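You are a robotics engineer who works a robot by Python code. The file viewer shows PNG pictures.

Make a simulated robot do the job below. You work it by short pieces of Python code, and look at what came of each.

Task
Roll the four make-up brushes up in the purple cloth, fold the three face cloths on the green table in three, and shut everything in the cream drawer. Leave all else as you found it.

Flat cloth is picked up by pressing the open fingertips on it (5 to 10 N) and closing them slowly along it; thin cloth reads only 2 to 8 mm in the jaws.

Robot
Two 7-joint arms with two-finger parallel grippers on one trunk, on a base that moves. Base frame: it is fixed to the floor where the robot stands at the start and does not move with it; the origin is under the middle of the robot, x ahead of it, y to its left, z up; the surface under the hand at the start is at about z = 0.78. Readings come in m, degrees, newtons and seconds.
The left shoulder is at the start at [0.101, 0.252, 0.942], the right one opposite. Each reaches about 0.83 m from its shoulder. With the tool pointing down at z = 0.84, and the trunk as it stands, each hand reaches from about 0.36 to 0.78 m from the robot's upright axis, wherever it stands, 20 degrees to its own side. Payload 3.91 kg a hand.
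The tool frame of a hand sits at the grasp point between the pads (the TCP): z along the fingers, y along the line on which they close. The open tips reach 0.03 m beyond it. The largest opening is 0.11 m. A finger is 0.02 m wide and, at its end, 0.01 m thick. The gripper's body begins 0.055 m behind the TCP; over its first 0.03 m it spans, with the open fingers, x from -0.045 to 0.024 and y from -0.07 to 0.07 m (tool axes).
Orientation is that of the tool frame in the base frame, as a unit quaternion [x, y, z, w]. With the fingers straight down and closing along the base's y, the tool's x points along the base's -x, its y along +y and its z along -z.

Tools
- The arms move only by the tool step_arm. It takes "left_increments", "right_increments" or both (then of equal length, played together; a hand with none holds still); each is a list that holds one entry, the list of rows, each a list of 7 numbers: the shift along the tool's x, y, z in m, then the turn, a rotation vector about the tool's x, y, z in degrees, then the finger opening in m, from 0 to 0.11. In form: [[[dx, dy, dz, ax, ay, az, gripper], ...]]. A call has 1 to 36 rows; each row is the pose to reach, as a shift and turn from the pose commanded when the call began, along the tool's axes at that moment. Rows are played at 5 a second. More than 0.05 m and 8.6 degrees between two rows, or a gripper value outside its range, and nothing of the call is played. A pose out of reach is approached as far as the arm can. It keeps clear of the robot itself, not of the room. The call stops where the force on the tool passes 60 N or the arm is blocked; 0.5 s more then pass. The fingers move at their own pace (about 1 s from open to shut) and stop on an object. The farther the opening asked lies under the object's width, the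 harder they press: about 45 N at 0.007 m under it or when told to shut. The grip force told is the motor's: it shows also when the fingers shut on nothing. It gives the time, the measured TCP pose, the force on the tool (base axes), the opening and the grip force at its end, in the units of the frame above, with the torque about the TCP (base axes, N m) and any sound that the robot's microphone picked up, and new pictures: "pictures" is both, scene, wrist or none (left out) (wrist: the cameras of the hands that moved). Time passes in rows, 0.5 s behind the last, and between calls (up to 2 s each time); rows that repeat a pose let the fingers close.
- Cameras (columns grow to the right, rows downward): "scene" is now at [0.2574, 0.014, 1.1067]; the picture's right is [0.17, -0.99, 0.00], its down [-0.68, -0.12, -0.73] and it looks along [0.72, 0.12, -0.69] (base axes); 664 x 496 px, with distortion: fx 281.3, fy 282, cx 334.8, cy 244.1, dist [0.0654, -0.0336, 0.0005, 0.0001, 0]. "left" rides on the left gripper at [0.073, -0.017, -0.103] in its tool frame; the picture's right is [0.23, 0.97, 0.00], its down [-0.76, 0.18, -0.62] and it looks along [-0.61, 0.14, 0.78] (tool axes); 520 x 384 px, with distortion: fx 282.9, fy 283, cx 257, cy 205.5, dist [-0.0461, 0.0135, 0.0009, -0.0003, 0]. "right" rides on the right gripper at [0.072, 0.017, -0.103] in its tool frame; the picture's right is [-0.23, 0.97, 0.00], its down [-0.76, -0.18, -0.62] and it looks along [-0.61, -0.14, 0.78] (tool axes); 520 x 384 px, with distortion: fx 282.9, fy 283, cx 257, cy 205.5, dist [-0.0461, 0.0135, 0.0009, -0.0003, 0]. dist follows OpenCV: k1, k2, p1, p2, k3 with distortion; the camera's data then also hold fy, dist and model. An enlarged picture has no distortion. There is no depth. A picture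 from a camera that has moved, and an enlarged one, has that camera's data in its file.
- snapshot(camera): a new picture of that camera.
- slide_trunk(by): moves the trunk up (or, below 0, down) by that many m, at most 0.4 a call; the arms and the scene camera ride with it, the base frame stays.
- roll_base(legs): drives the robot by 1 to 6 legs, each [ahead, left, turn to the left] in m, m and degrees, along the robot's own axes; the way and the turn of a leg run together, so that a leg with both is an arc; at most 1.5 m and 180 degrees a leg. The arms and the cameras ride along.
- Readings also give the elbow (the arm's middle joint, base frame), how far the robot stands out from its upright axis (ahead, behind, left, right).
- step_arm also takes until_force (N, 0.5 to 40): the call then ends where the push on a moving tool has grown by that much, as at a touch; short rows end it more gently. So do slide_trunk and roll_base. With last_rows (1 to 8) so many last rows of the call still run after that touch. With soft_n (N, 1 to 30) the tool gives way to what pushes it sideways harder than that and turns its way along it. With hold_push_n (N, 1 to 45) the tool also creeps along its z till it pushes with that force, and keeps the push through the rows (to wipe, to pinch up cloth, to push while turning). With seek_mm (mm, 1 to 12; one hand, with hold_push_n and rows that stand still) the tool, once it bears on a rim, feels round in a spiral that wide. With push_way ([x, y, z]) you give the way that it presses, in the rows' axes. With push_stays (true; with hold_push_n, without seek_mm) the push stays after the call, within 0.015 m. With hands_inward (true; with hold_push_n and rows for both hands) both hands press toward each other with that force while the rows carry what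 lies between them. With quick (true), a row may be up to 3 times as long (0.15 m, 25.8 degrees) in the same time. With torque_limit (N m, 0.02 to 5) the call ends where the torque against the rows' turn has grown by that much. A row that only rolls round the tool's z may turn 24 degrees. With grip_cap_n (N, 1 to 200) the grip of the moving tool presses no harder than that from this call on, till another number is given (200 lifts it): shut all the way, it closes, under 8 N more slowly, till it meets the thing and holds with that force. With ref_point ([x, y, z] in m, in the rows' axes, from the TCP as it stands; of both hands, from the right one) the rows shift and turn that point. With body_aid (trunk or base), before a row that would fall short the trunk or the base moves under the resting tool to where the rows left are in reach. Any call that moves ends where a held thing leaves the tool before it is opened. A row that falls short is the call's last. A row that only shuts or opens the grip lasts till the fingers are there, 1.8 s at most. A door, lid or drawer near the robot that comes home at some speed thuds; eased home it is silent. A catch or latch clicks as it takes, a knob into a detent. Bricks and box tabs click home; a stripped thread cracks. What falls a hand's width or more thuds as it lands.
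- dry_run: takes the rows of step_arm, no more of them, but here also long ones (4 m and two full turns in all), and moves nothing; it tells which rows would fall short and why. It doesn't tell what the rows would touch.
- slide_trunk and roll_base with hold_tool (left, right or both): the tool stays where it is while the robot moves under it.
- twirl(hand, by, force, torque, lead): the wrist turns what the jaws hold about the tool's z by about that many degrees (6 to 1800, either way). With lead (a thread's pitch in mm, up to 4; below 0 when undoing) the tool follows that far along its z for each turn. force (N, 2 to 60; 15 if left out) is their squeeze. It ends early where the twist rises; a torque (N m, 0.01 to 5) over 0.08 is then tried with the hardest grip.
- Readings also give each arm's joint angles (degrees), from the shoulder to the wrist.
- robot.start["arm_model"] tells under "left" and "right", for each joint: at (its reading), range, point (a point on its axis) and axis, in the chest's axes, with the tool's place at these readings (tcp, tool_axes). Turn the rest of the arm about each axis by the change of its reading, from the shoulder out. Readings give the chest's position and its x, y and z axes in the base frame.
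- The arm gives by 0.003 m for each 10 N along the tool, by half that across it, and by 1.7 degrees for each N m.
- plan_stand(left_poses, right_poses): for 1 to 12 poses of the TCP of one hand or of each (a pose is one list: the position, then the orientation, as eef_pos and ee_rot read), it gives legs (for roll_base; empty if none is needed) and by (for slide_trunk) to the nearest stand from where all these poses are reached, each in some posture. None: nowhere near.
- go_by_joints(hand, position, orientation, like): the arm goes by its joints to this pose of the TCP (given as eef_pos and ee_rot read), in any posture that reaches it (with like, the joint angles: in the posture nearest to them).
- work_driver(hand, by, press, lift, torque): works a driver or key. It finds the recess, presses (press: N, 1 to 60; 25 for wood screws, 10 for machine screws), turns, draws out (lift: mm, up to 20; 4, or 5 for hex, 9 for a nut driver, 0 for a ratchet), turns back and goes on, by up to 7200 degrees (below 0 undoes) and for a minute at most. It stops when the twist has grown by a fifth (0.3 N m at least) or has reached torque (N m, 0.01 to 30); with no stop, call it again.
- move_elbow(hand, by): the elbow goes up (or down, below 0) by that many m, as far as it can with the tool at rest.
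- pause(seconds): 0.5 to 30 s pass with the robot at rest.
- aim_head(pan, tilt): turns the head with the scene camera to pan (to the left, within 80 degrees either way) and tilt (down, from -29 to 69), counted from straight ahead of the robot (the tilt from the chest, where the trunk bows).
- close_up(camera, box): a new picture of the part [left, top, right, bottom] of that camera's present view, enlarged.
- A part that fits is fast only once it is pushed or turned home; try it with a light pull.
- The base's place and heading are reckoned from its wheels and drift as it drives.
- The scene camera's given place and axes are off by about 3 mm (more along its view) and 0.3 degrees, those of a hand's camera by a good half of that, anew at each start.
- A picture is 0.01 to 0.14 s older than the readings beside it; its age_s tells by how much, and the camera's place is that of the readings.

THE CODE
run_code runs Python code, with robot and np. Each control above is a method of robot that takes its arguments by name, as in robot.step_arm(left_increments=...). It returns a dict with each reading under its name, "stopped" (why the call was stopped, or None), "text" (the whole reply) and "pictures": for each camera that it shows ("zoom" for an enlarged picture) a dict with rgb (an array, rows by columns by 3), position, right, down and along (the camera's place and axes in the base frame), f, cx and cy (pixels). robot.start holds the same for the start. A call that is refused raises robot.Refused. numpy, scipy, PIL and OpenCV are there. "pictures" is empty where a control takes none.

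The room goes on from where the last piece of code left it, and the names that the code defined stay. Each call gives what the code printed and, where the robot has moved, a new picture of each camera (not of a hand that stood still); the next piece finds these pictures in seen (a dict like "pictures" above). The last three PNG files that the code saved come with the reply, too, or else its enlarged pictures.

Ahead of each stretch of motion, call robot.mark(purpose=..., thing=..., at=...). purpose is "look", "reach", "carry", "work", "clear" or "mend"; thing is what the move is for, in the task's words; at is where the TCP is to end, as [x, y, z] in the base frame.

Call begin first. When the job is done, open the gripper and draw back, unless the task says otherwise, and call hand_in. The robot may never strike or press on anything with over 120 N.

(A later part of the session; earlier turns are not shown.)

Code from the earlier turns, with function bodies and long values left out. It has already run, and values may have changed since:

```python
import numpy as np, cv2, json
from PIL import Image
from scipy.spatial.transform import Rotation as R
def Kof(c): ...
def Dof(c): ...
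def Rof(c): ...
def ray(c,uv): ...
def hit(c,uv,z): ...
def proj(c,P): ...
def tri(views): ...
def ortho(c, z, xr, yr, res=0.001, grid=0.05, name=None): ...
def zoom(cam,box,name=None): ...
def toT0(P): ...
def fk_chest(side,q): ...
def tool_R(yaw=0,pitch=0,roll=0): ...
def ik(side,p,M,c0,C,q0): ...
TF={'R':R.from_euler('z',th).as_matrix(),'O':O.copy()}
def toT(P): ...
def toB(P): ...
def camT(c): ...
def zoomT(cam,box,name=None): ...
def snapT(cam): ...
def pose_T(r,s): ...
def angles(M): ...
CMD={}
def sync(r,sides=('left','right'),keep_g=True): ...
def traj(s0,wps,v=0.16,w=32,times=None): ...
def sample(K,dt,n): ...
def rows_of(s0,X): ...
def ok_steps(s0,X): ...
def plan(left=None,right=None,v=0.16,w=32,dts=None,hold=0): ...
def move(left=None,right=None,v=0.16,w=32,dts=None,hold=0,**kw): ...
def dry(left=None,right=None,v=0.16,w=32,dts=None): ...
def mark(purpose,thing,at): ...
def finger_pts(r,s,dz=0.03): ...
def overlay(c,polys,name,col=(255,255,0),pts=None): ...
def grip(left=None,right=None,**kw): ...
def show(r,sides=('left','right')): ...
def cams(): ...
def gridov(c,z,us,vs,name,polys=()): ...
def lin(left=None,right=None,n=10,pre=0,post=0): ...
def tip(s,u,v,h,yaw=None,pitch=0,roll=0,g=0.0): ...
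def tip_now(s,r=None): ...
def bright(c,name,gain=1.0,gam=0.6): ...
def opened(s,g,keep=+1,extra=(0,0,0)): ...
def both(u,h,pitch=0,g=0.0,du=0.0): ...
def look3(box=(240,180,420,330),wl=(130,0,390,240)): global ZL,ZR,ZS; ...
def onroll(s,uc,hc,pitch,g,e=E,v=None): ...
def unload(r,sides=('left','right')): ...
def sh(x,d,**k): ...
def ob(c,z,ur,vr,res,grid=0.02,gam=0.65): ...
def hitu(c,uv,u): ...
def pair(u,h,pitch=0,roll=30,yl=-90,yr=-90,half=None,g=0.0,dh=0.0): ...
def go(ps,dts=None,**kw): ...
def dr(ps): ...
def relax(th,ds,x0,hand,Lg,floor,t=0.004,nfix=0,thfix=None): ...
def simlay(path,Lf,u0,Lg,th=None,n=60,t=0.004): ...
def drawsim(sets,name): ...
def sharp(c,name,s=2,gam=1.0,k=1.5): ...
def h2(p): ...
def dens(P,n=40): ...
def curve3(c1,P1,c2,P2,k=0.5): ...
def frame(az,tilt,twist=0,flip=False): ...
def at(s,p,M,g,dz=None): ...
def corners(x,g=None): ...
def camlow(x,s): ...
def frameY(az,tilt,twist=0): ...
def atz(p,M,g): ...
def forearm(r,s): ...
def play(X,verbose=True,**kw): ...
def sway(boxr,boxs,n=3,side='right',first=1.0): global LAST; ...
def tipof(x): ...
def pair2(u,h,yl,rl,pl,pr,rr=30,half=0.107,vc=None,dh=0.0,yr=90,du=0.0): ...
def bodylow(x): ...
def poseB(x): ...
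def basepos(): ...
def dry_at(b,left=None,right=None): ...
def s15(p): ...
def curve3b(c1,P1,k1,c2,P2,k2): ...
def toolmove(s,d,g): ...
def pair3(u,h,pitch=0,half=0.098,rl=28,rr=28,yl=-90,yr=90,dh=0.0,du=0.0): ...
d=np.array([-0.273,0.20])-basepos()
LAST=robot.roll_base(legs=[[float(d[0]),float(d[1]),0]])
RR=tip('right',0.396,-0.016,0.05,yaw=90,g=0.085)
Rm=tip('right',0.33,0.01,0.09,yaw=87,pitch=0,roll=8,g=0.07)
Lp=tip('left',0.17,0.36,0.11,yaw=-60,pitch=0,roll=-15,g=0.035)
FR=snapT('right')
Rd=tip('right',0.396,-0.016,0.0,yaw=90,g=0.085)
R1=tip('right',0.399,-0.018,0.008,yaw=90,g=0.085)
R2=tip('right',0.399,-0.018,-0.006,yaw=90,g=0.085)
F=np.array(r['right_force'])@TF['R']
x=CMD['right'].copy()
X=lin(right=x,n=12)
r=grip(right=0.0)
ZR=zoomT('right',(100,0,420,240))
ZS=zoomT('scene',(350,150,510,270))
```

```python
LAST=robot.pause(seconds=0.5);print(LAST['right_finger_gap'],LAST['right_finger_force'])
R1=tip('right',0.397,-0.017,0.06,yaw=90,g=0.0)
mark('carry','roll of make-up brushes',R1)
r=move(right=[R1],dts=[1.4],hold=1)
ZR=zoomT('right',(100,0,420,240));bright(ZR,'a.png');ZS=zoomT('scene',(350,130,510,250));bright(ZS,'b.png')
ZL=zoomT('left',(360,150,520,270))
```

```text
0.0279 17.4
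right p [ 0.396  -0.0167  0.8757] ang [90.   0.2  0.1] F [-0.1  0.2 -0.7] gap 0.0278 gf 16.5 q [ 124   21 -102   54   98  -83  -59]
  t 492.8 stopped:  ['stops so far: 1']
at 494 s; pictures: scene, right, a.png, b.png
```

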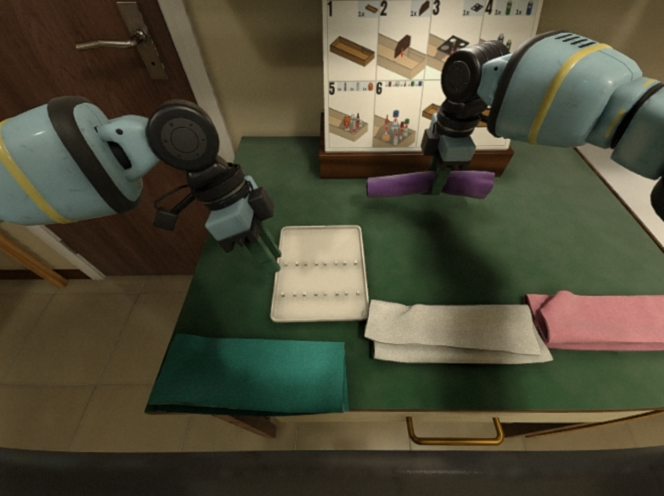

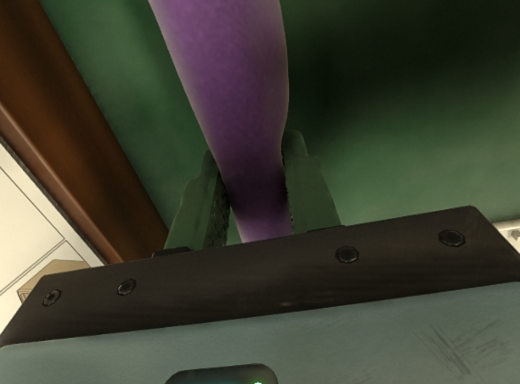

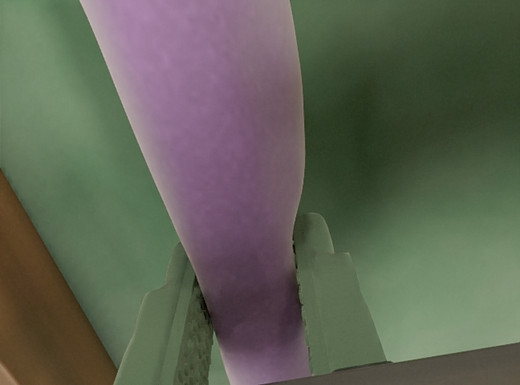

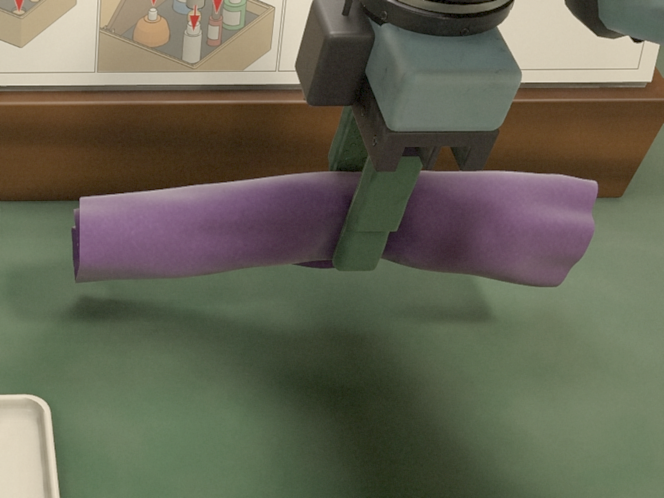

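```python
R1=tip('right',0.385,-0.017,0.10,yaw=90,g=0.0)
r=move(right=[R1],dts=[0.8])
d=np.array([-0.59,0.0])-basepos()
mark('reach','cream drawer',(-0.1,0.03,0.75))
LAST=robot.roll_base(legs=[[float(d[0]),float(d[1]),0]]);show(LAST);sync(LAST);print(basepos(),LAST['robot x, y, heading'])
FS=snapT('scene')
```

```text
right p [ 0.3841 -0.0168  0.9152] ang [90.   0.3  0.1] F [-0.2  0.1 -1. ] gap 0.0278 gf 16.7 q [ 128   24 -102   59  100  -86  -56]
  t 495.2 stopped:  ['stops so far: 1']
left p [-0.1248  0.1008  0.884 ] ang [-80.9 -12.2 -19.8] F [-0.1  0.3 -0.1] gap 0.0243 gf 0.0 q [114  39 -85 102 104 -79 -20]
right p [ 0.0509 -0.2245  0.9152] ang [89.   0.3  0.1] F [-0.3  0.1 -0.6] gap 0.0278 gf 16.8 q [ 128   24 -102   59  100  -86  -56]
  t 509.6 stopped:  ['stops so far: 1']
[-0.6022  0.0048] [-0.0882, -0.0401, 9.0]
at 510 s; pictures: scene, right, left
```

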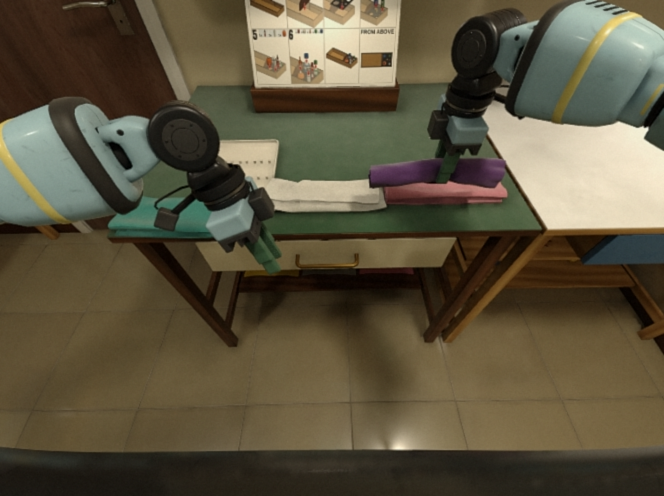

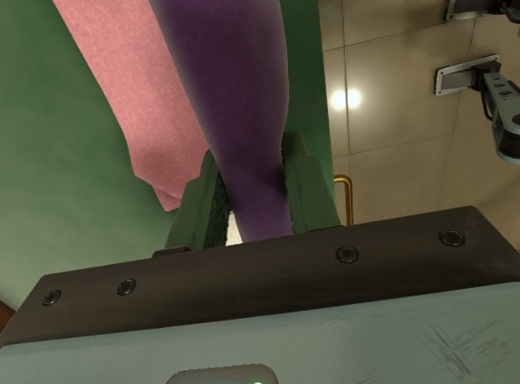

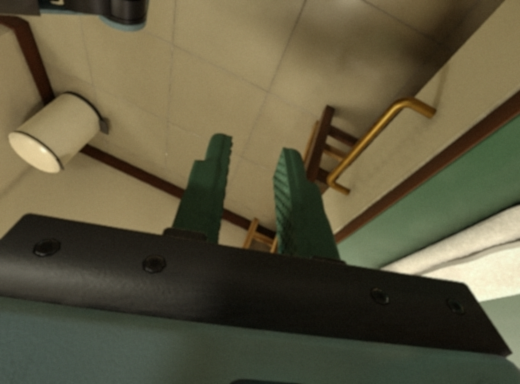

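```python
Z1=zoomT('scene',(90,190,230,295));Z2=zoomT('scene',(440,180,580,285));ZH=zoomT('scene',(275,225,375,300));ZL=zoomT('left',(310,80,460,200))
Image.fromarray(np.hstack([ob(Z1,0.78,(-0.04,0.1),(0.25,0.5),0.0005),ob(Z2,0.78,(-0.04,0.1),(-0.5,-0.25),0.0005)])).save('a.png')
bright(ZH,'b.png');bright(ZL,'c.png')
```

```text
at 510 s; pictures: a.png, b.png, c.png
```

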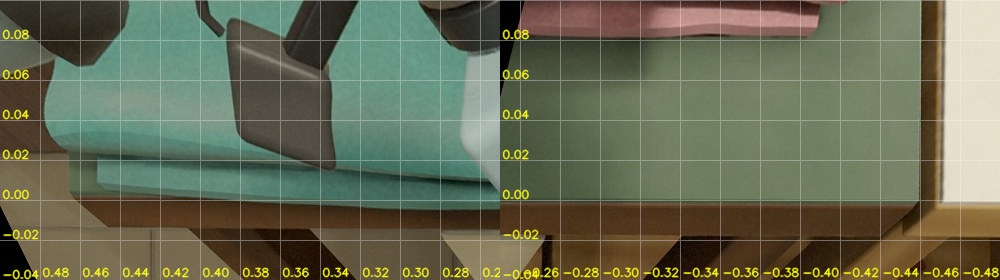

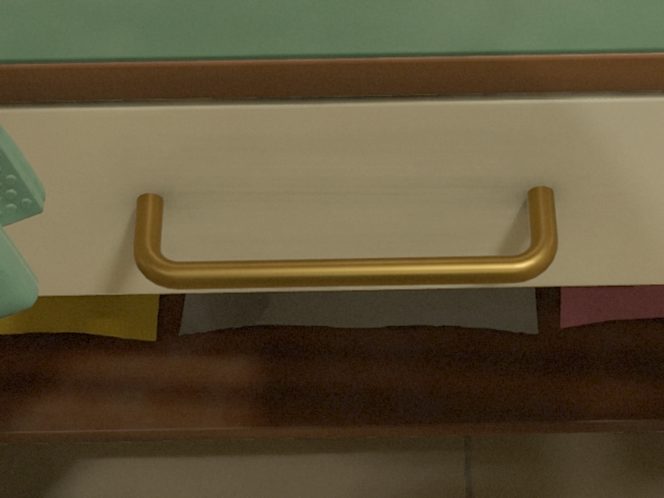

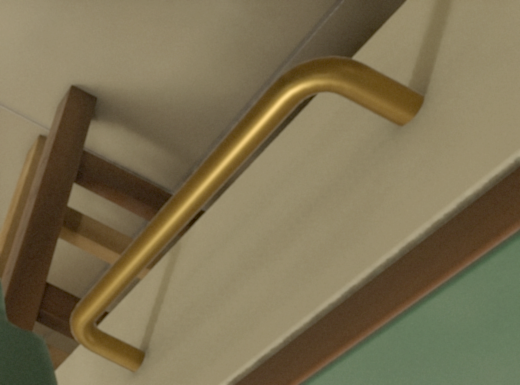

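```python
print(tri([(ZH,(150,199)),(ZL,(413,109))]),tri([(ZH,(541,192)),(ZL,(139,360))]))
print(tri([(ZH,(155,267)),(ZL,(322,75))]),tri([(ZH,(537,262)),(ZL,(82,322))]))
print(curve3(ZH,[(220,275),(340,272),(470,270)],ZL,[(290,92),(200,190),(95,302)],k=1))
FL=snapT('left');FR=snapT('right')
print('knee',tri([(FL,(132,12)),(FR,(513,143))]))
print(hit(FR,[(495,143)],0.45),hit(FL,[(147,10)],0.45))
```

```text
(array([0.0038, 0.077 , 0.6939]), array([0.0031, 0.0031])) (array([ 0.0014, -0.0655,  0.6943]), array([0.004, 0.004]))
(array([-0.0251,  0.0738,  0.6934]), array([0.0026, 0.0026])) (array([-0.0286, -0.0615,  0.693 ]), array([0.0044, 0.0044]))
[[-0.0395  0.0479  0.7134  0.    ]
 [-0.0423  0.0068  0.7177  0.    ]
 [-0.0355 -0.0376  0.7028  0.0024]]
knee (array([-0.3382, -0.0052,  0.6149]), array([0.0195, 0.0195]))
[[-0.4137  0.0963  0.45  ]] [[-0.4397 -0.1004  0.45  ]]
at 510 s; pictures: none, as the robot has not moved
```

```python
e=hit(ZL,[(520,232),(330,372)],0.781);print('edge',e)
a=hitu(ZL,(413,109),e[0,0]);b=hitu(ZL,(139,360),e[1,0]);print(a,b)
zb=(a[2]+b[2])/2;print(hit(ZL,[(290,92),(200,190),(95,302)],zb))
print(hitu(ZH,(150,199),0.003),hit(ZH,(340,272),hitu(ZH,(150,199),0.003)[2]))
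Hc=np.array([-0.031,0.02,0.70])
for yw in (-90,90):
  for pt in (55,65):
    M=tool_R(yw,pt,0)
    G=np.r_[Hc-M[:,2]*0.016,yw,pt,0,0.034];PG=sh(G,-M[:,2]*0.05);E=sh(G,(-0.27,0,0))
    print(yw,pt,corners(G)[:,0].max(),bodylow(G));r=dry(left=[PG,G,E])
```

```text
edge [[-0.0038  0.1063  0.781 ]
 [-0.0031  0.0498  0.781 ]]
[-0.0038  0.0828  0.7029] [-0.0031 -0.0617  0.6948]
[[-0.0336  0.0693  0.6989]
 [-0.0345  0.0265  0.6989]
 [-0.0365 -0.0393  0.6989]]
[0.003  0.0754 0.6999] [-0.0305  0.0071  0.6999]
-90 55 -0.004045307598475871 [-0.129 -0.025  0.683]
25 rows; every row is in reach
-90 65 -0.006900997914488012 [-0.125 -0.025  0.667]
27 rows; every row is in reach
90 55 -0.004045307598475871 [-0.129  0.065  0.683]
46 rows; every row is in reach
90 65 -0.006900997914488012 [-0.125  0.065  0.667]
47 rows; every row is in reach
at 510 s; pictures: scene
```

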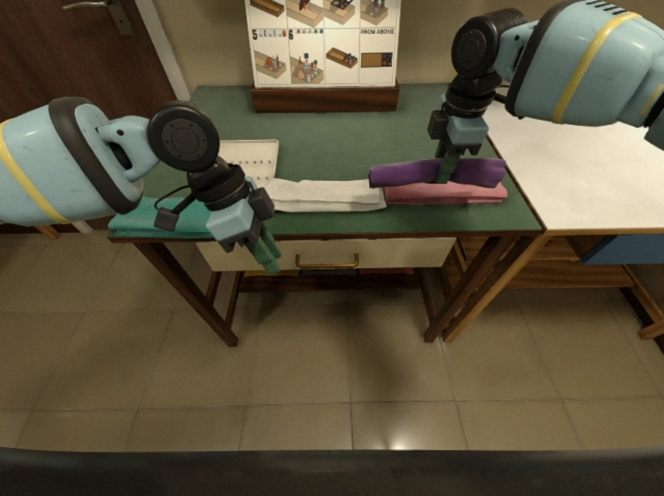

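```python
Hc=np.array([-0.0345,0.012,0.699]);M=tool_R(-90,62,0)
GH=np.r_[Hc-M[:,2]*0.017,-90,62,0,0.034];PG=sh(GH,-M[:,2]*0.04)
Lm=np.r_[-0.125,0.05,0.79,-87,35,-8,0.034]
mark('reach','cream drawer',GH)
r=move(left=[Lm,PG],dts=[1.3,1.0],hold=1)
ZL=zoomT('left',(140,20,380,200))
overlay(ZL,[corners(GH)[[0,1,3,2]],corners(GH)[[4,5,7,6]],np.array([Hc+[0,0.05,0],Hc-[0,0.05,0]])],'a.png')
```

```text
left p [-0.0844  0.0117  0.7255] ang [-89.8  62.   -0.1] F [ 0.3 -0.2  0.1] gap 0.0343 gf 0.1 q [ 100   11 -118  101    2  -89   28]
  t 513.8 stopped:  ['stops so far: 1']
at 514 s; pictures: scene, left, a.png
```

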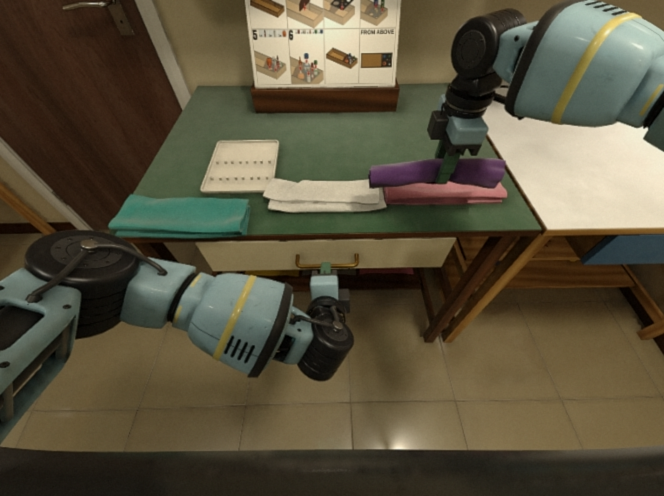

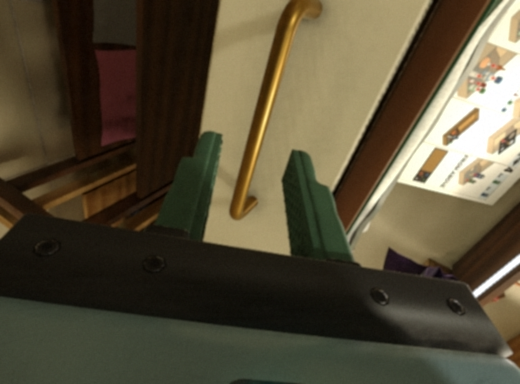

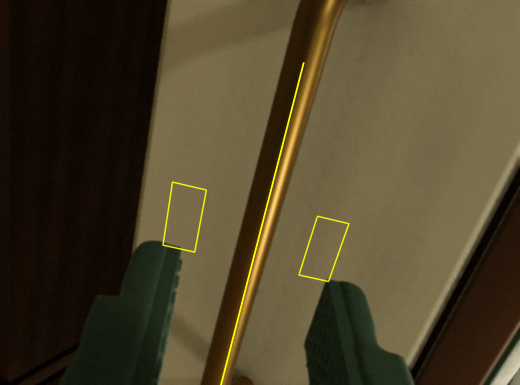

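```python
r=play(lin(left=GH,n=5),until_force=6)
if not r['stopped']:
    r=grip(left=0.0,grip_cap_n=45)
    if 0.004<r['left_finger_gap']<0.014:
        E=sh(CMD['left'],(-0.15,0,0));mark('work','cream drawer',E)
        r=move(left=[E],dts=[2.6],soft_n=10)
```

```text
left p [-0.049   0.0124  0.7067] ang [-90.   62.1  -0.2] F [0.4 0.1 0.1] gap 0.0343 gf 0.0 q [ 100   10 -118   93    2  -82   28]
  t 515.9 stopped:  ['stops so far: 1']
left p [-0.0485  0.0123  0.7078] ang [-90.1  62.2   0.3] F [ 2.1 -0.3  3.5] gap 0.0096 gf 44.9 q [ 100   10 -118   93    2  -82   28]
  t 516.6 stopped:  ['stops so far: 1']
left p [-0.1921  0.0128  0.7073] ang [-90.5  62.6   0. ] F [13.  -0.5  1.6] gap 0.0096 gf 44.4 q [  91    9 -121  112   -6 -106   29]
  t 519.5 stopped:  ['stops so far: 1']
at 520 s; pictures: scene, left
```

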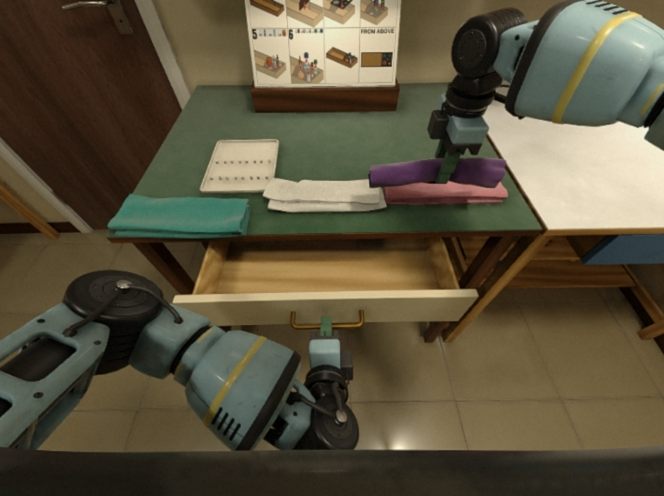

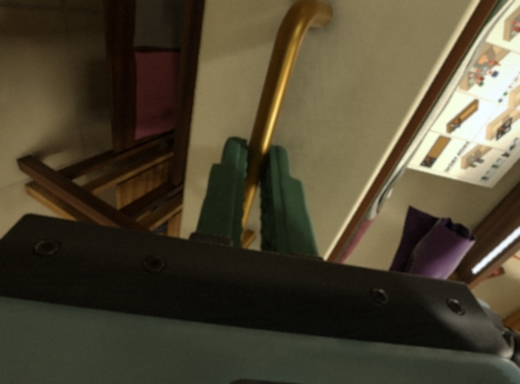

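```python
ZD=zoomT('scene',(160,215,500,345));sharp(ZD,'a.png',k=1.0)
print(ZD['rgb'].shape)
E=sh(CMD['left'],(-0.13,0,0));r=dry(left=[E])
```

```text
(498, 664, 3)
6 rows; every row is in reach
at 520 s; pictures: scene, a.png
```

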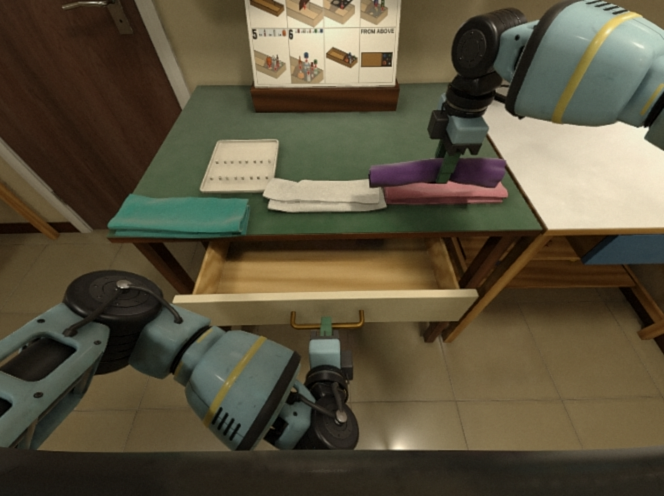

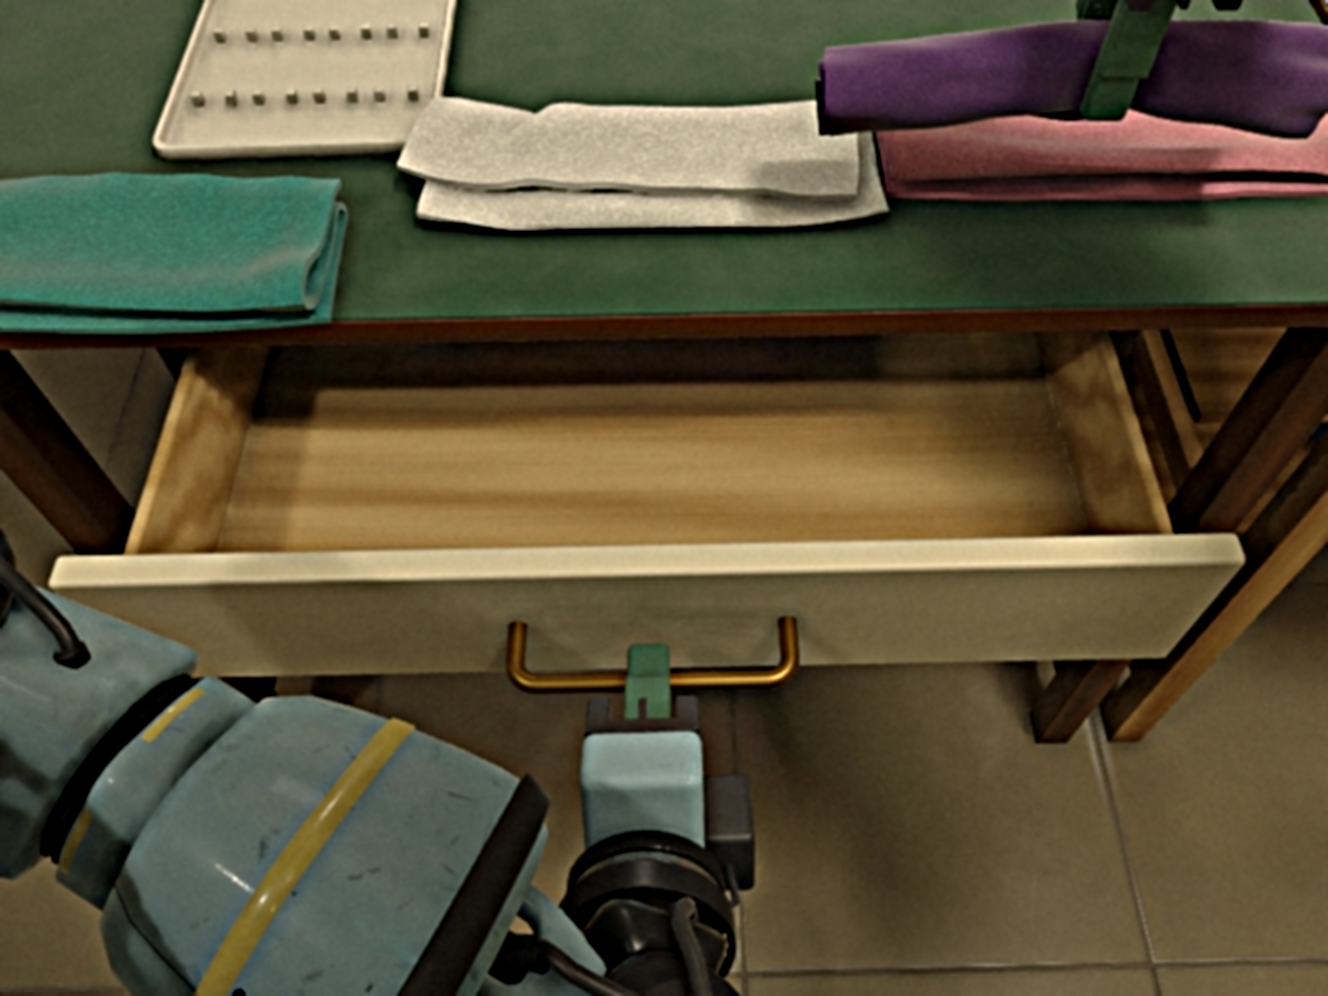

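```python
print('front top',hit(ZD,[h2(p) for p in [(58,557),(1238,533),(50,587),(1244,563)]],0.755).round(3))
for z in (0.735,0.745,0.752):
    print(z,'walls',hit(ZD,[h2(p) for p in [(200,352),(137,553),(1101,333),(1162,532)]],z).round(3)[:,:2].tolist())
for z in (0.65,0.66,0.67):
    print(z,'floor',hit(ZD,[h2(p) for p in [(268,350),(217,550),(1037,337),(1088,534)]],z).round(3)[:,:2].tolist())
```

```text
front top [[-0.125  0.296  0.755]
 [-0.128 -0.287  0.755]
 [-0.142  0.294  0.755]
 [-0.145 -0.284  0.755]]
0.735 walls [[0.017, 0.267], [-0.113, 0.268], [0.017, -0.262], [-0.116, -0.259]]
0.745 walls [[0.009, 0.262], [-0.119, 0.263], [0.009, -0.257], [-0.121, -0.254]]
0.752 walls [[0.004, 0.258], [-0.123, 0.259], [0.003, -0.253], [-0.125, -0.25]]
0.65 floor [[0.086, 0.266], [-0.066, 0.266], [0.083, -0.26], [-0.07, -0.256]]
0.66 floor [[0.078, 0.261], [-0.072, 0.261], [0.075, -0.255], [-0.075, -0.252]]
0.67 floor [[0.07, 0.257], [-0.077, 0.257], [0.067, -0.251], [-0.081, -0.248]]
at 520 s; pictures: none, as the robot has not moved
```

```python
p0,_=pose_T(LAST,'left')
CMD['left'][:3]=(p0[0]-0.004,0.0125,0.7065);CMD['left'][3:6]=(-90,62,0)
E=sh(CMD['left'],(-0.15,0,0));r=dry(left=[E])
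if 'every row' in r['text']:
    mark('work','cream drawer',E)
    r=play(lin(left=E,n=15),until_force=12)
    print(forearm(r,'left'))
```

```text
6 rows; every row is in reach
!! off left [0.003  0.0003 0.    ]
left p [-0.3431  0.0128  0.7065] ang [-90.9  62.4  -0. ] F [12.5 -2.6 -3.1] gap 0.0096 gf 45.2 q [  54   13 -109  119  -45 -115    3]
  t 525.9 stopped:  ['stops so far: 1']
(array([-0.397,  0.299,  0.779]), array([-0.511,  0.013,  0.794]), np.float64(0.397))
at 526 s; pictures: scene, left
```

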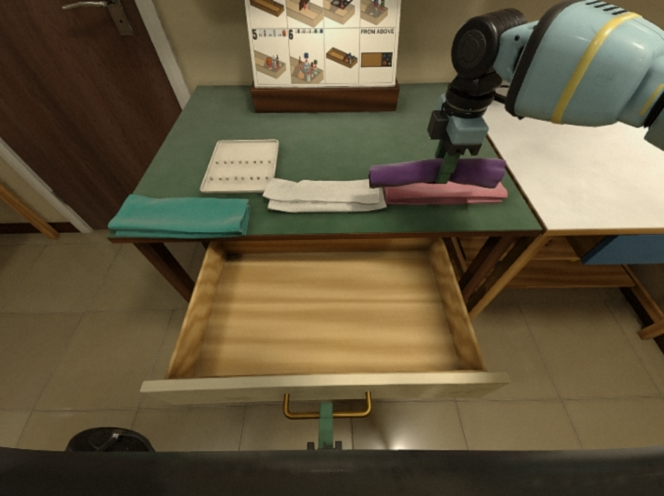

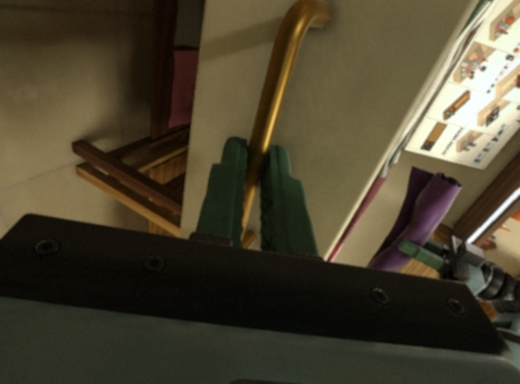

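```python
ZD=zoomT('scene',(130,200,530,430));sharp(ZD,'a.png',k=1.0)
FS=snapT('scene')
Image.fromarray(ob(ZD,0.66,(-0.32,0.16),(-0.34,0.34),0.0007,grid=0.02)).save('b.png')
print(hit(FS,[(143,381),(508,372),(140,392),(511,383)],0.755).round(3))
```

```text
[[-0.274  0.297  0.755]
 [-0.278 -0.285  0.755]
 [-0.29   0.296  0.755]
 [-0.294 -0.283  0.755]]
at 526 s; pictures: a.png, b.png
```

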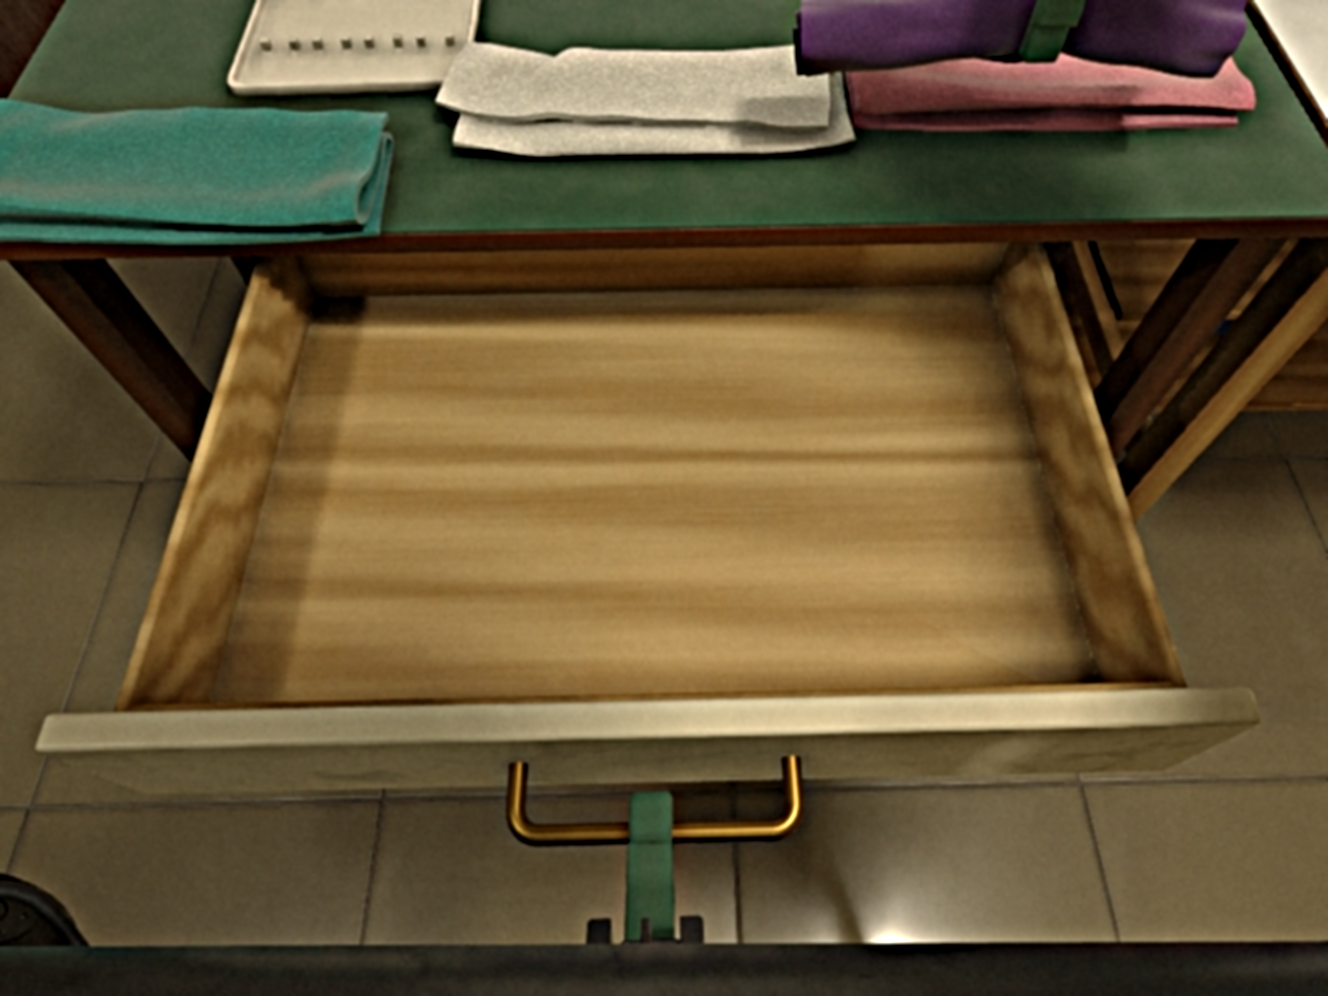

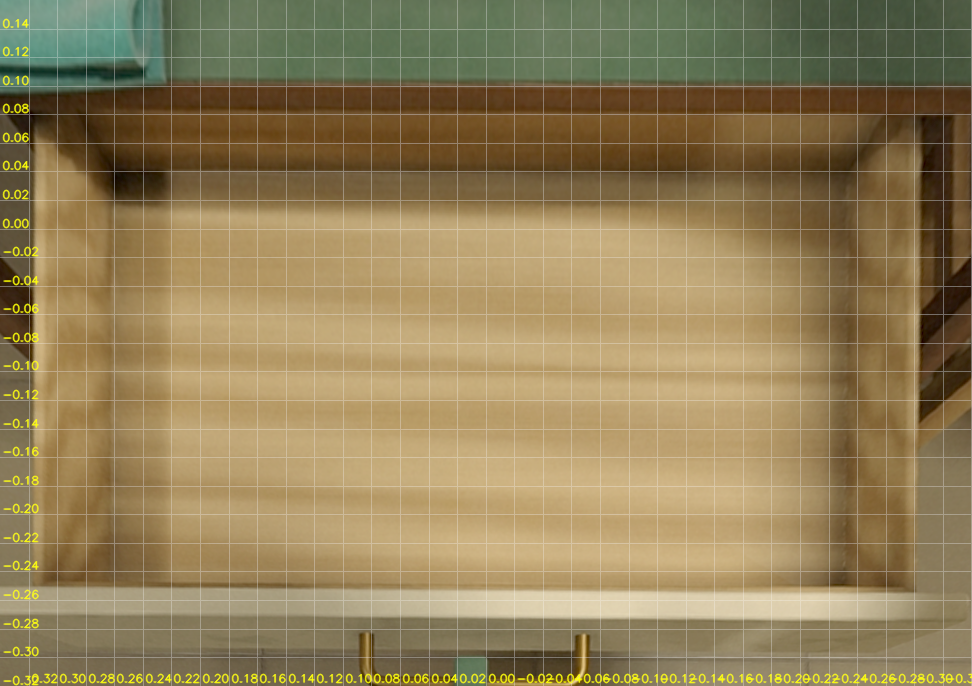

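```python
print(CMD['left'])
E=sh(CMD['left'],(-0.025,0,0));r=dry(left=[E])
def rot_tool(x,rv,ref=0.017):
    M=tool_R(*x[3:6]);c=x[:3]+M[:,2]*ref;M2=M@R.from_rotvec(np.radians(rv)).as_matrix()
    return np.r_[c-M2[:,2]*ref,angles(M2),x[6]]
O1=sh(E,(0,0,0),g=0.04)
for sg in (1,-1):
    O2=rot_tool(sh(O1,(-0.026,0.01,0.012)),(0,sg*25,0));print(O2)
```

```text
[ -0.3461   0.0125   0.7065 -90.      62.       0.       0.    ]
2 rows; every row is in reach
[ -0.3957   0.0153   0.7178 -51.5213  53.1513  44.8063   0.04  ]
[  -0.3957    0.0297    0.7178 -128.4787   53.1513  -44.8063    0.04  ]
at 526 s; pictures: scene
```

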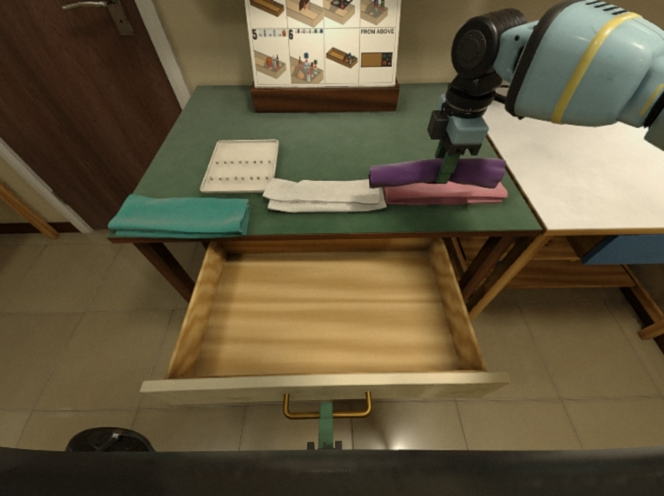

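```python
E=sh(CMD['left'],(-0.021,0,0))
mark('work','cream drawer',E)
r=play(lin(left=E,n=5),until_force=8)
print(CMD['left'])
```

```text
left p [-0.3514  0.0127  0.7066] ang [-90.9  62.4  -0. ] F [ 3.8 -0.6  0.6] gap 0.0096 gf 45.0 q [  50   14 -106  119  -49 -113    0]
  t 527.3 stopped: stopped in row 4 (left hand): the force on the tool changed by as much as was asked; the commanded pose now li ['stops so far: 1']
[ -0.3514   0.0127   0.7066 -90.      62.       0.       0.    ]
at 528 s; pictures: scene, left
```

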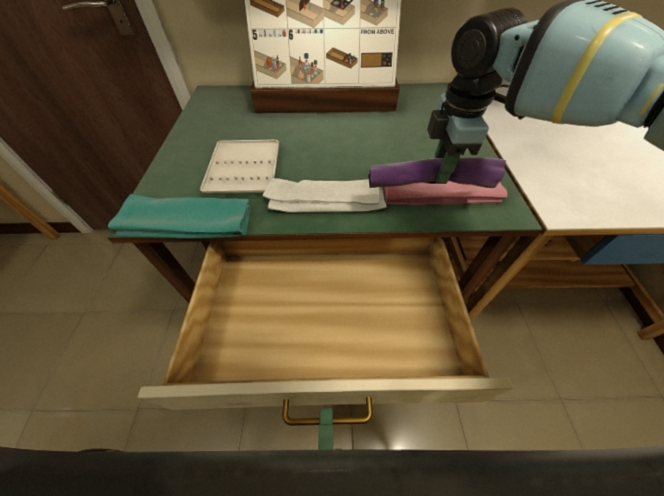

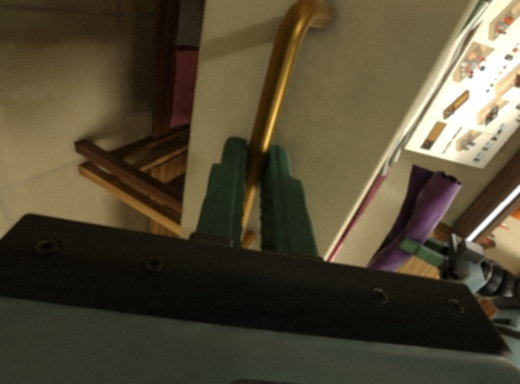

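```python
ZS=zoomT('scene',(360,125,520,220));sharp(ZS,'a.png',k=1.0,s=1.5)
ZL=zoomT('left',(360,150,520,290));sharp(ZL,'b.png',k=1.0,s=1.5)
print(tip_now('right'))
```

```text
[ 0.0515 -0.2242  0.0999]
at 528 s; pictures: a.png, b.png
```

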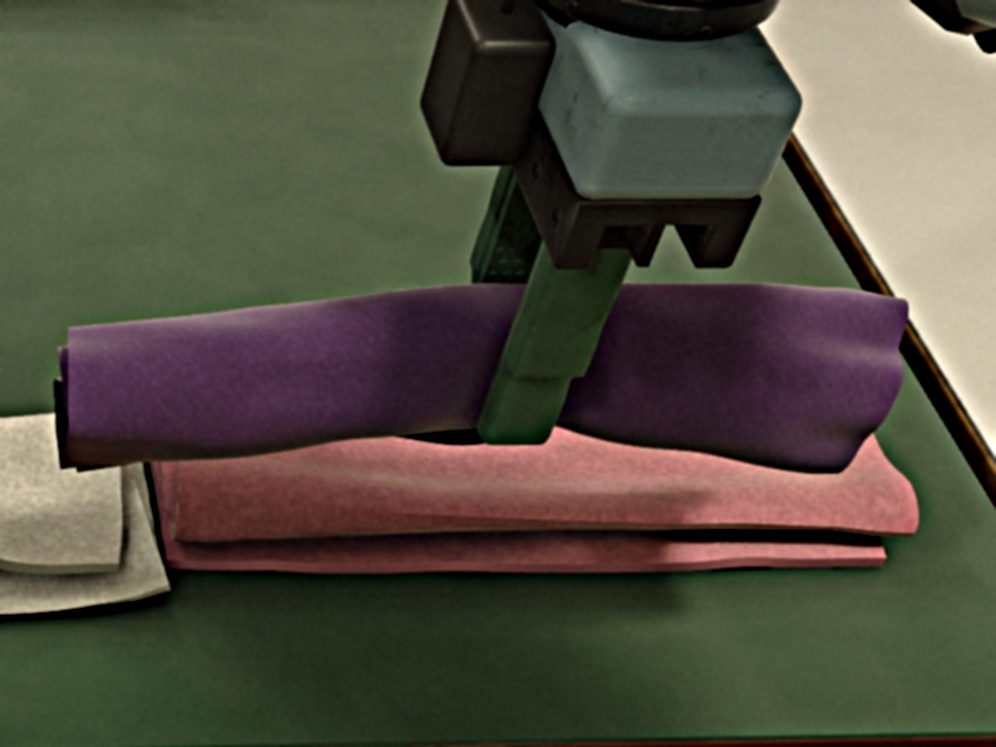

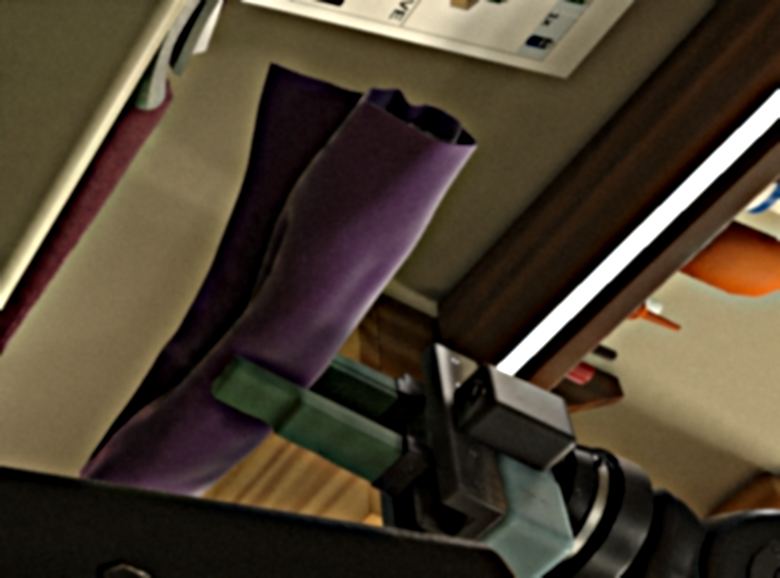

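```python
print(hitu(ZS,s15((60,400)),0.05),hitu(ZS,s15((905,310)),0.05),hitu(ZS,s15((850,465)),0.04))
print('tail',tri([(ZL,s15((272,65))),(ZS,s15((70,455)))]))
sync(LAST,('left',));CMD['left'][3:6]=(-90,62,0)
O1=sh(CMD['left'],(0,0,0),g=0.04)
O2=rot_tool(sh(O1,(-0.024,0.015,0.013)),(0,-15,0))
O3=np.r_[-0.37,0.13,0.79,-115,30,-45,0.04]
O4=np.r_[-0.22,0.2,0.87,-95,15,-22,0.04]
Rh=CMD['right'].copy()
R1=sh(Rh,(-0.01,0.005,0),yaw=85);R2=np.r_[0.0,-0.19,0.912,65,0,0,0];R3=np.r_[-0.09,-0.14,0.90,30,0,0,0];R4=np.r_[-0.147,-0.115,0.88,0,0,0,0]
r=dry(left=[O1,O2,O3,O4],right=[R1,R2,R3,R4],dts=[0.6,0.8,1.2,1.2])
```

```text
[ 0.05   -0.0834  0.8901] [ 0.05   -0.3357  0.9182] [ 0.04   -0.3385  0.8664]
tail (array([ 0.0929, -0.1016,  0.8293]), array([0.0046, 0.0046]))
19 rows; left hand would fall short: row 9, 10, 11, 12, 13, 14, 15, 16, 17, 18, 19 (row 9: the arm would meet the robot's body; short by 0.021 m and 7.0 degrees; another posture of the arm reaches the last pose; with body_aid the robot looks for a place from which the rows are in reach)
at 528 s; pictures: scene
```

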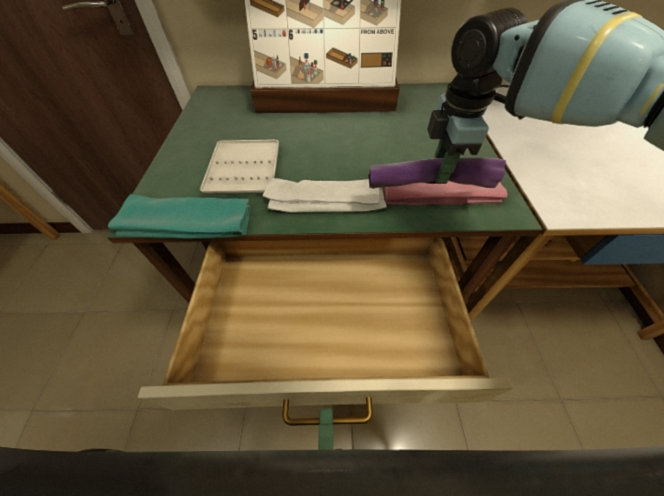

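```python
def fr(p,az,tilt,twist,g): return np.r_[p,angles(frame(az,tilt,twist)),g]
print(angles(frame(0,62,-90)),angles(frame(-25,62,-90)),O2)
for tl in (62,68):
    O3=fr((-0.372,0.09,0.785),-28,tl,90,0.04) if abs(angles(frame(0,62,90))[0]+90)<1 else fr((-0.372,0.09,0.785),-28,tl,-90,0.04)
    tw=90 if abs(angles(frame(0,62,90))[0]+90)<1 else -90
    O3b=fr((-0.29,0.16,0.845),-30,tl-5,tw,0.04)
    O4=np.r_[-0.15,0.18,0.88,-97,28,-15,0.04]
    r=dry(left=[O1,O2,O3,O3b,O4],dts=[0.6,0.8,1.0,1.0,1.2])
```

```text
[90. 62.  0.] [ 45.1937  53.1513 -38.4787] [  -0.3748    0.0321    0.7193 -115.9553   58.5243  -29.7154    0.04  ]
25 rows; left hand would fall short: row 9, 10, 11, 12, 13, 14, 15, 16, 17, 18, 19, 20, 21, 22, 23, 24, 25 (row 9: the arm would meet the robot's body; short by 0.011 m and 3.0 degrees; another posture of the arm reaches the last pose; with body_aid the robot looks for a place from which the rows are in reach)
28 rows; left hand would fall short: row 10, 11, 12, 13, 14, 15, 16, 17, 18, 19, 20, 21, 22, 23, 24, 25, 26, 27, 28 (row 10: the arm would meet the robot's body; short by 0.008 m and 2.0 degrees; another posture of the arm reaches the last pose; with body_aid the robot looks for a place from which the rows are in reach)
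at 528 s; pictures: scene
```

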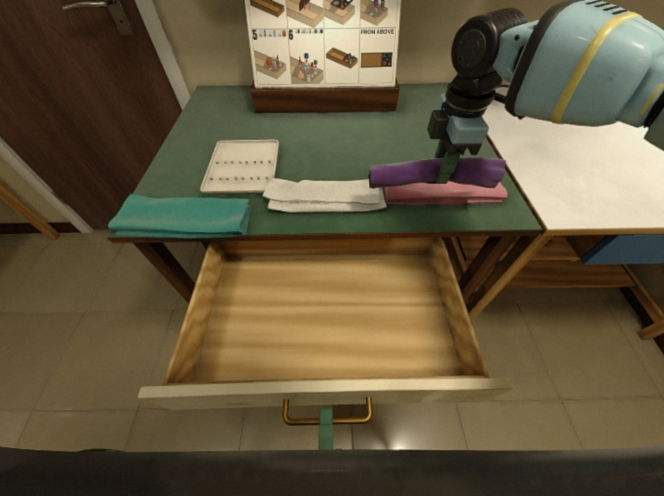

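```python
tw=-90
O3=fr((-0.385,0.10,0.73),-45,66,tw,0.04)
O3b=fr((-0.36,0.20,0.80),-48,66,tw,0.04)
O3c=fr((-0.27,0.21,0.85),-40,52,tw,0.04)
O4=np.r_[-0.13,0.16,0.88,-97,25,-12,0.04]
print(O3,O3b,O3c)
r=dry(left=[O1,O2,O3,O3b,O3c,O4],dts=[0.6,0.8,1.0,1.0,1.0,1.2])
X=plan([O1,O2,O3,O3b,O3c,O4],dts=[0.6,0.8,1.0,1.0,1.0,1.2])['left']
for x in X[::2]:
    c=corners(x);print(c[:,0].max().round(3),c[:,2].min().round(3),c[:,1].mean().round(3),bodylow(x))
```

```text
[ -0.385    0.1      0.73    22.1334  40.2388 -57.8035   0.04  ] [ -0.36     0.2      0.8     20.1141  37.6822 -59.0736   0.04  ] [ -0.27     0.21     0.85    36.2681  37.1318 -39.4452   0.04  ]
159 rows; left hand would fall short: row 19, 20, 21, 22, 23, 24, 25, 26, 27, 28, 29, 30, 31, 32, 33, 34, 35, 36 (row 19: joint 4, 7 at its end (1 is at the shoulder); short by 0.009 m and 0.0 degrees; another posture of the arm reaches the last pose; with body_aid the robot looks for a place from which the rows are in reach)
-0.32 0.684 0.013 [-0.433 -0.032  0.671]
-0.319 0.682 0.013 [-0.433 -0.032  0.671]
-0.318 0.68 0.013 [-0.433 -0.032  0.671]
-0.317 0.677 0.013 [-0.433 -0.032  0.671]
-0.315 0.674 0.013 [-0.433 -0.032  0.671]
-0.313 0.671 0.013 [-0.433 -0.032  0.671]
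-0.312 0.669 0.013 [-0.433 -0.032  0.671]
-0.311 0.667 0.013 [-0.433 -0.032  0.671]
-0.311 0.666 0.013 [-0.433 -0.032  0.671]
-0.311 0.666 0.013 [-0.433 -0.032  0.671]
-0.312 0.667 0.013 [-0.435 -0.03   0.671]
-0.314 0.668 0.014 [-0.438 -0.027  0.673]
-0.316 0.669 0.014 [-0.441 -0.024  0.674]
-0.318 0.67 0.015 [-0.439  0.049  0.675]
-0.321 0.671 0.016 [-0.441  0.053  0.677]
-0.324 0.673 0.017 [-0.443  0.057  0.678]
-0.326 0.674 0.019 [-0.444  0.061  0.678]
-0.329 0.676 0.02 [-0.446  0.064  0.679]
-0.331 0.677 0.022 [-0.447  0.067  0.679]
-0.332 0.678 0.024 [-0.449  0.069  0.68 ]
-0.333 0.678 0.026 [-0.45   0.069  0.679]
-0.334 0.679 0.028 [-0.454  0.066  0.679]
-0.335 0.68 0.03 [-0.458  0.06   0.681]
-0.337 0.682 0.033 [-0.463  0.051  0.685]
-0.337 0.687 0.037 [-0.467  0.042  0.695]
-0.337 0.693 0.04 [-0.47   0.034  0.709]
-0.339 0.701 0.044 [-0.396  0.149  0.727]
-0.342 0.694 0.048 [-0.406  0.151  0.709]
-0.346 0.689 0.052 [-0.417  0.149  0.695]
-0.351 0.686 0.057 [-0.429  0.144  0.687]
-0.356 0.685 0.062 [-0.44   0.139  0.683]
-0.353 0.686 0.067 [-0.448  0.135  0.683]
-0.351 0.688 0.072 [-0.454  0.134  0.685]
-0.35 0.69 0.077 [-0.457  0.136  0.687]
-0.35 0.691 0.083 [-0.409  0.19   0.689]
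-0.35 0.693 0.09 [-0.408  0.197  0.691]
-0.349 0.697 0.097 [-0.407  0.204  0.694]
-0.348 0.701 0.105 [-0.406  0.213  0.698]
-0.347 0.705 0.114 [-0.404  0.222  0.703]
-0.346 0.711 0.123 [-0.402  0.231  0.708]
-0.344 0.716 0.132 [-0.4    0.24   0.714]
-0.342 0.722 0.141 [-0.398  0.249  0.72 ]
-0.34 0.729 0.149 [-0.395  0.257  0.726]
-0.338 0.735 0.157 [-0.393  0.265  0.733]
-0.336 0.741 0.164 [-0.39   0.273  0.739]
-0.333 0.747 0.17 [-0.387  0.279  0.745]
-0.331 0.752 0.175 [-0.384  0.284  0.75 ]
-0.328 0.757 0.178 [-0.433  0.241  0.755]
-0.325 0.761 0.18 [-0.379  0.289  0.759]
-0.322 0.765 0.181 [-0.375  0.29   0.764]
-0.317 0.769 0.182 [-0.372  0.291  0.768]
-0.312 0.773 0.184 [-0.368  0.292  0.773]
-0.306 0.777 0.185 [-0.364  0.293  0.778]
-0.3 0.78 0.186 [-0.36   0.294  0.783]
-0.293 0.784 0.187 [-0.355  0.295  0.788]
-0.285 0.787 0.189 [-0.35   0.296  0.793]
-0.278 0.791 0.19 [-0.345  0.297  0.798]
-0.27 0.794 0.191 [-0.339  0.297  0.803]
-0.262 0.797 0.192 [-0.334  0.298  0.809]
-0.254 0.8 0.193 [-0.327  0.298  0.814]
-0.246 0.803 0.194 [-0.321  0.299  0.819]
-0.238 0.805 0.194 [-0.314  0.299  0.824]
-0.231 0.808 0.195 [-0.351  0.247  0.829]
-0.224 0.81 0.195 [-0.343  0.249  0.832]
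-0.216 0.812 0.194 [-0.331  0.253  0.835]
-0.208 0.814 0.192 [-0.318  0.258  0.839]
-0.201 0.816 0.19 [-0.301  0.264  0.845]
-0.194 0.82 0.187 [-0.282  0.27   0.852]
-0.186 0.824 0.184 [-0.26   0.274  0.862]
-0.171 0.829 0.18 [-0.237  0.276  0.873]
-0.156 0.835 0.177 [-0.212  0.275  0.886]
-0.142 0.841 0.173 [-0.188  0.27   0.9  ]
-0.129 0.839 0.17 [-0.256  0.156  0.896]
-0.119 0.838 0.166 [-0.25   0.164  0.893]
-0.11 0.837 0.163 [-0.243  0.172  0.891]
-0.103 0.837 0.16 [-0.235  0.18   0.891]
-0.098 0.837 0.158 [-0.227  0.187  0.892]
-0.094 0.838 0.156 [-0.22   0.192  0.893]
-0.09 0.839 0.155 [-0.215  0.195  0.894]
-0.089 0.839 0.154 [-0.214  0.196  0.895]
at 528 s; pictures: scene
```

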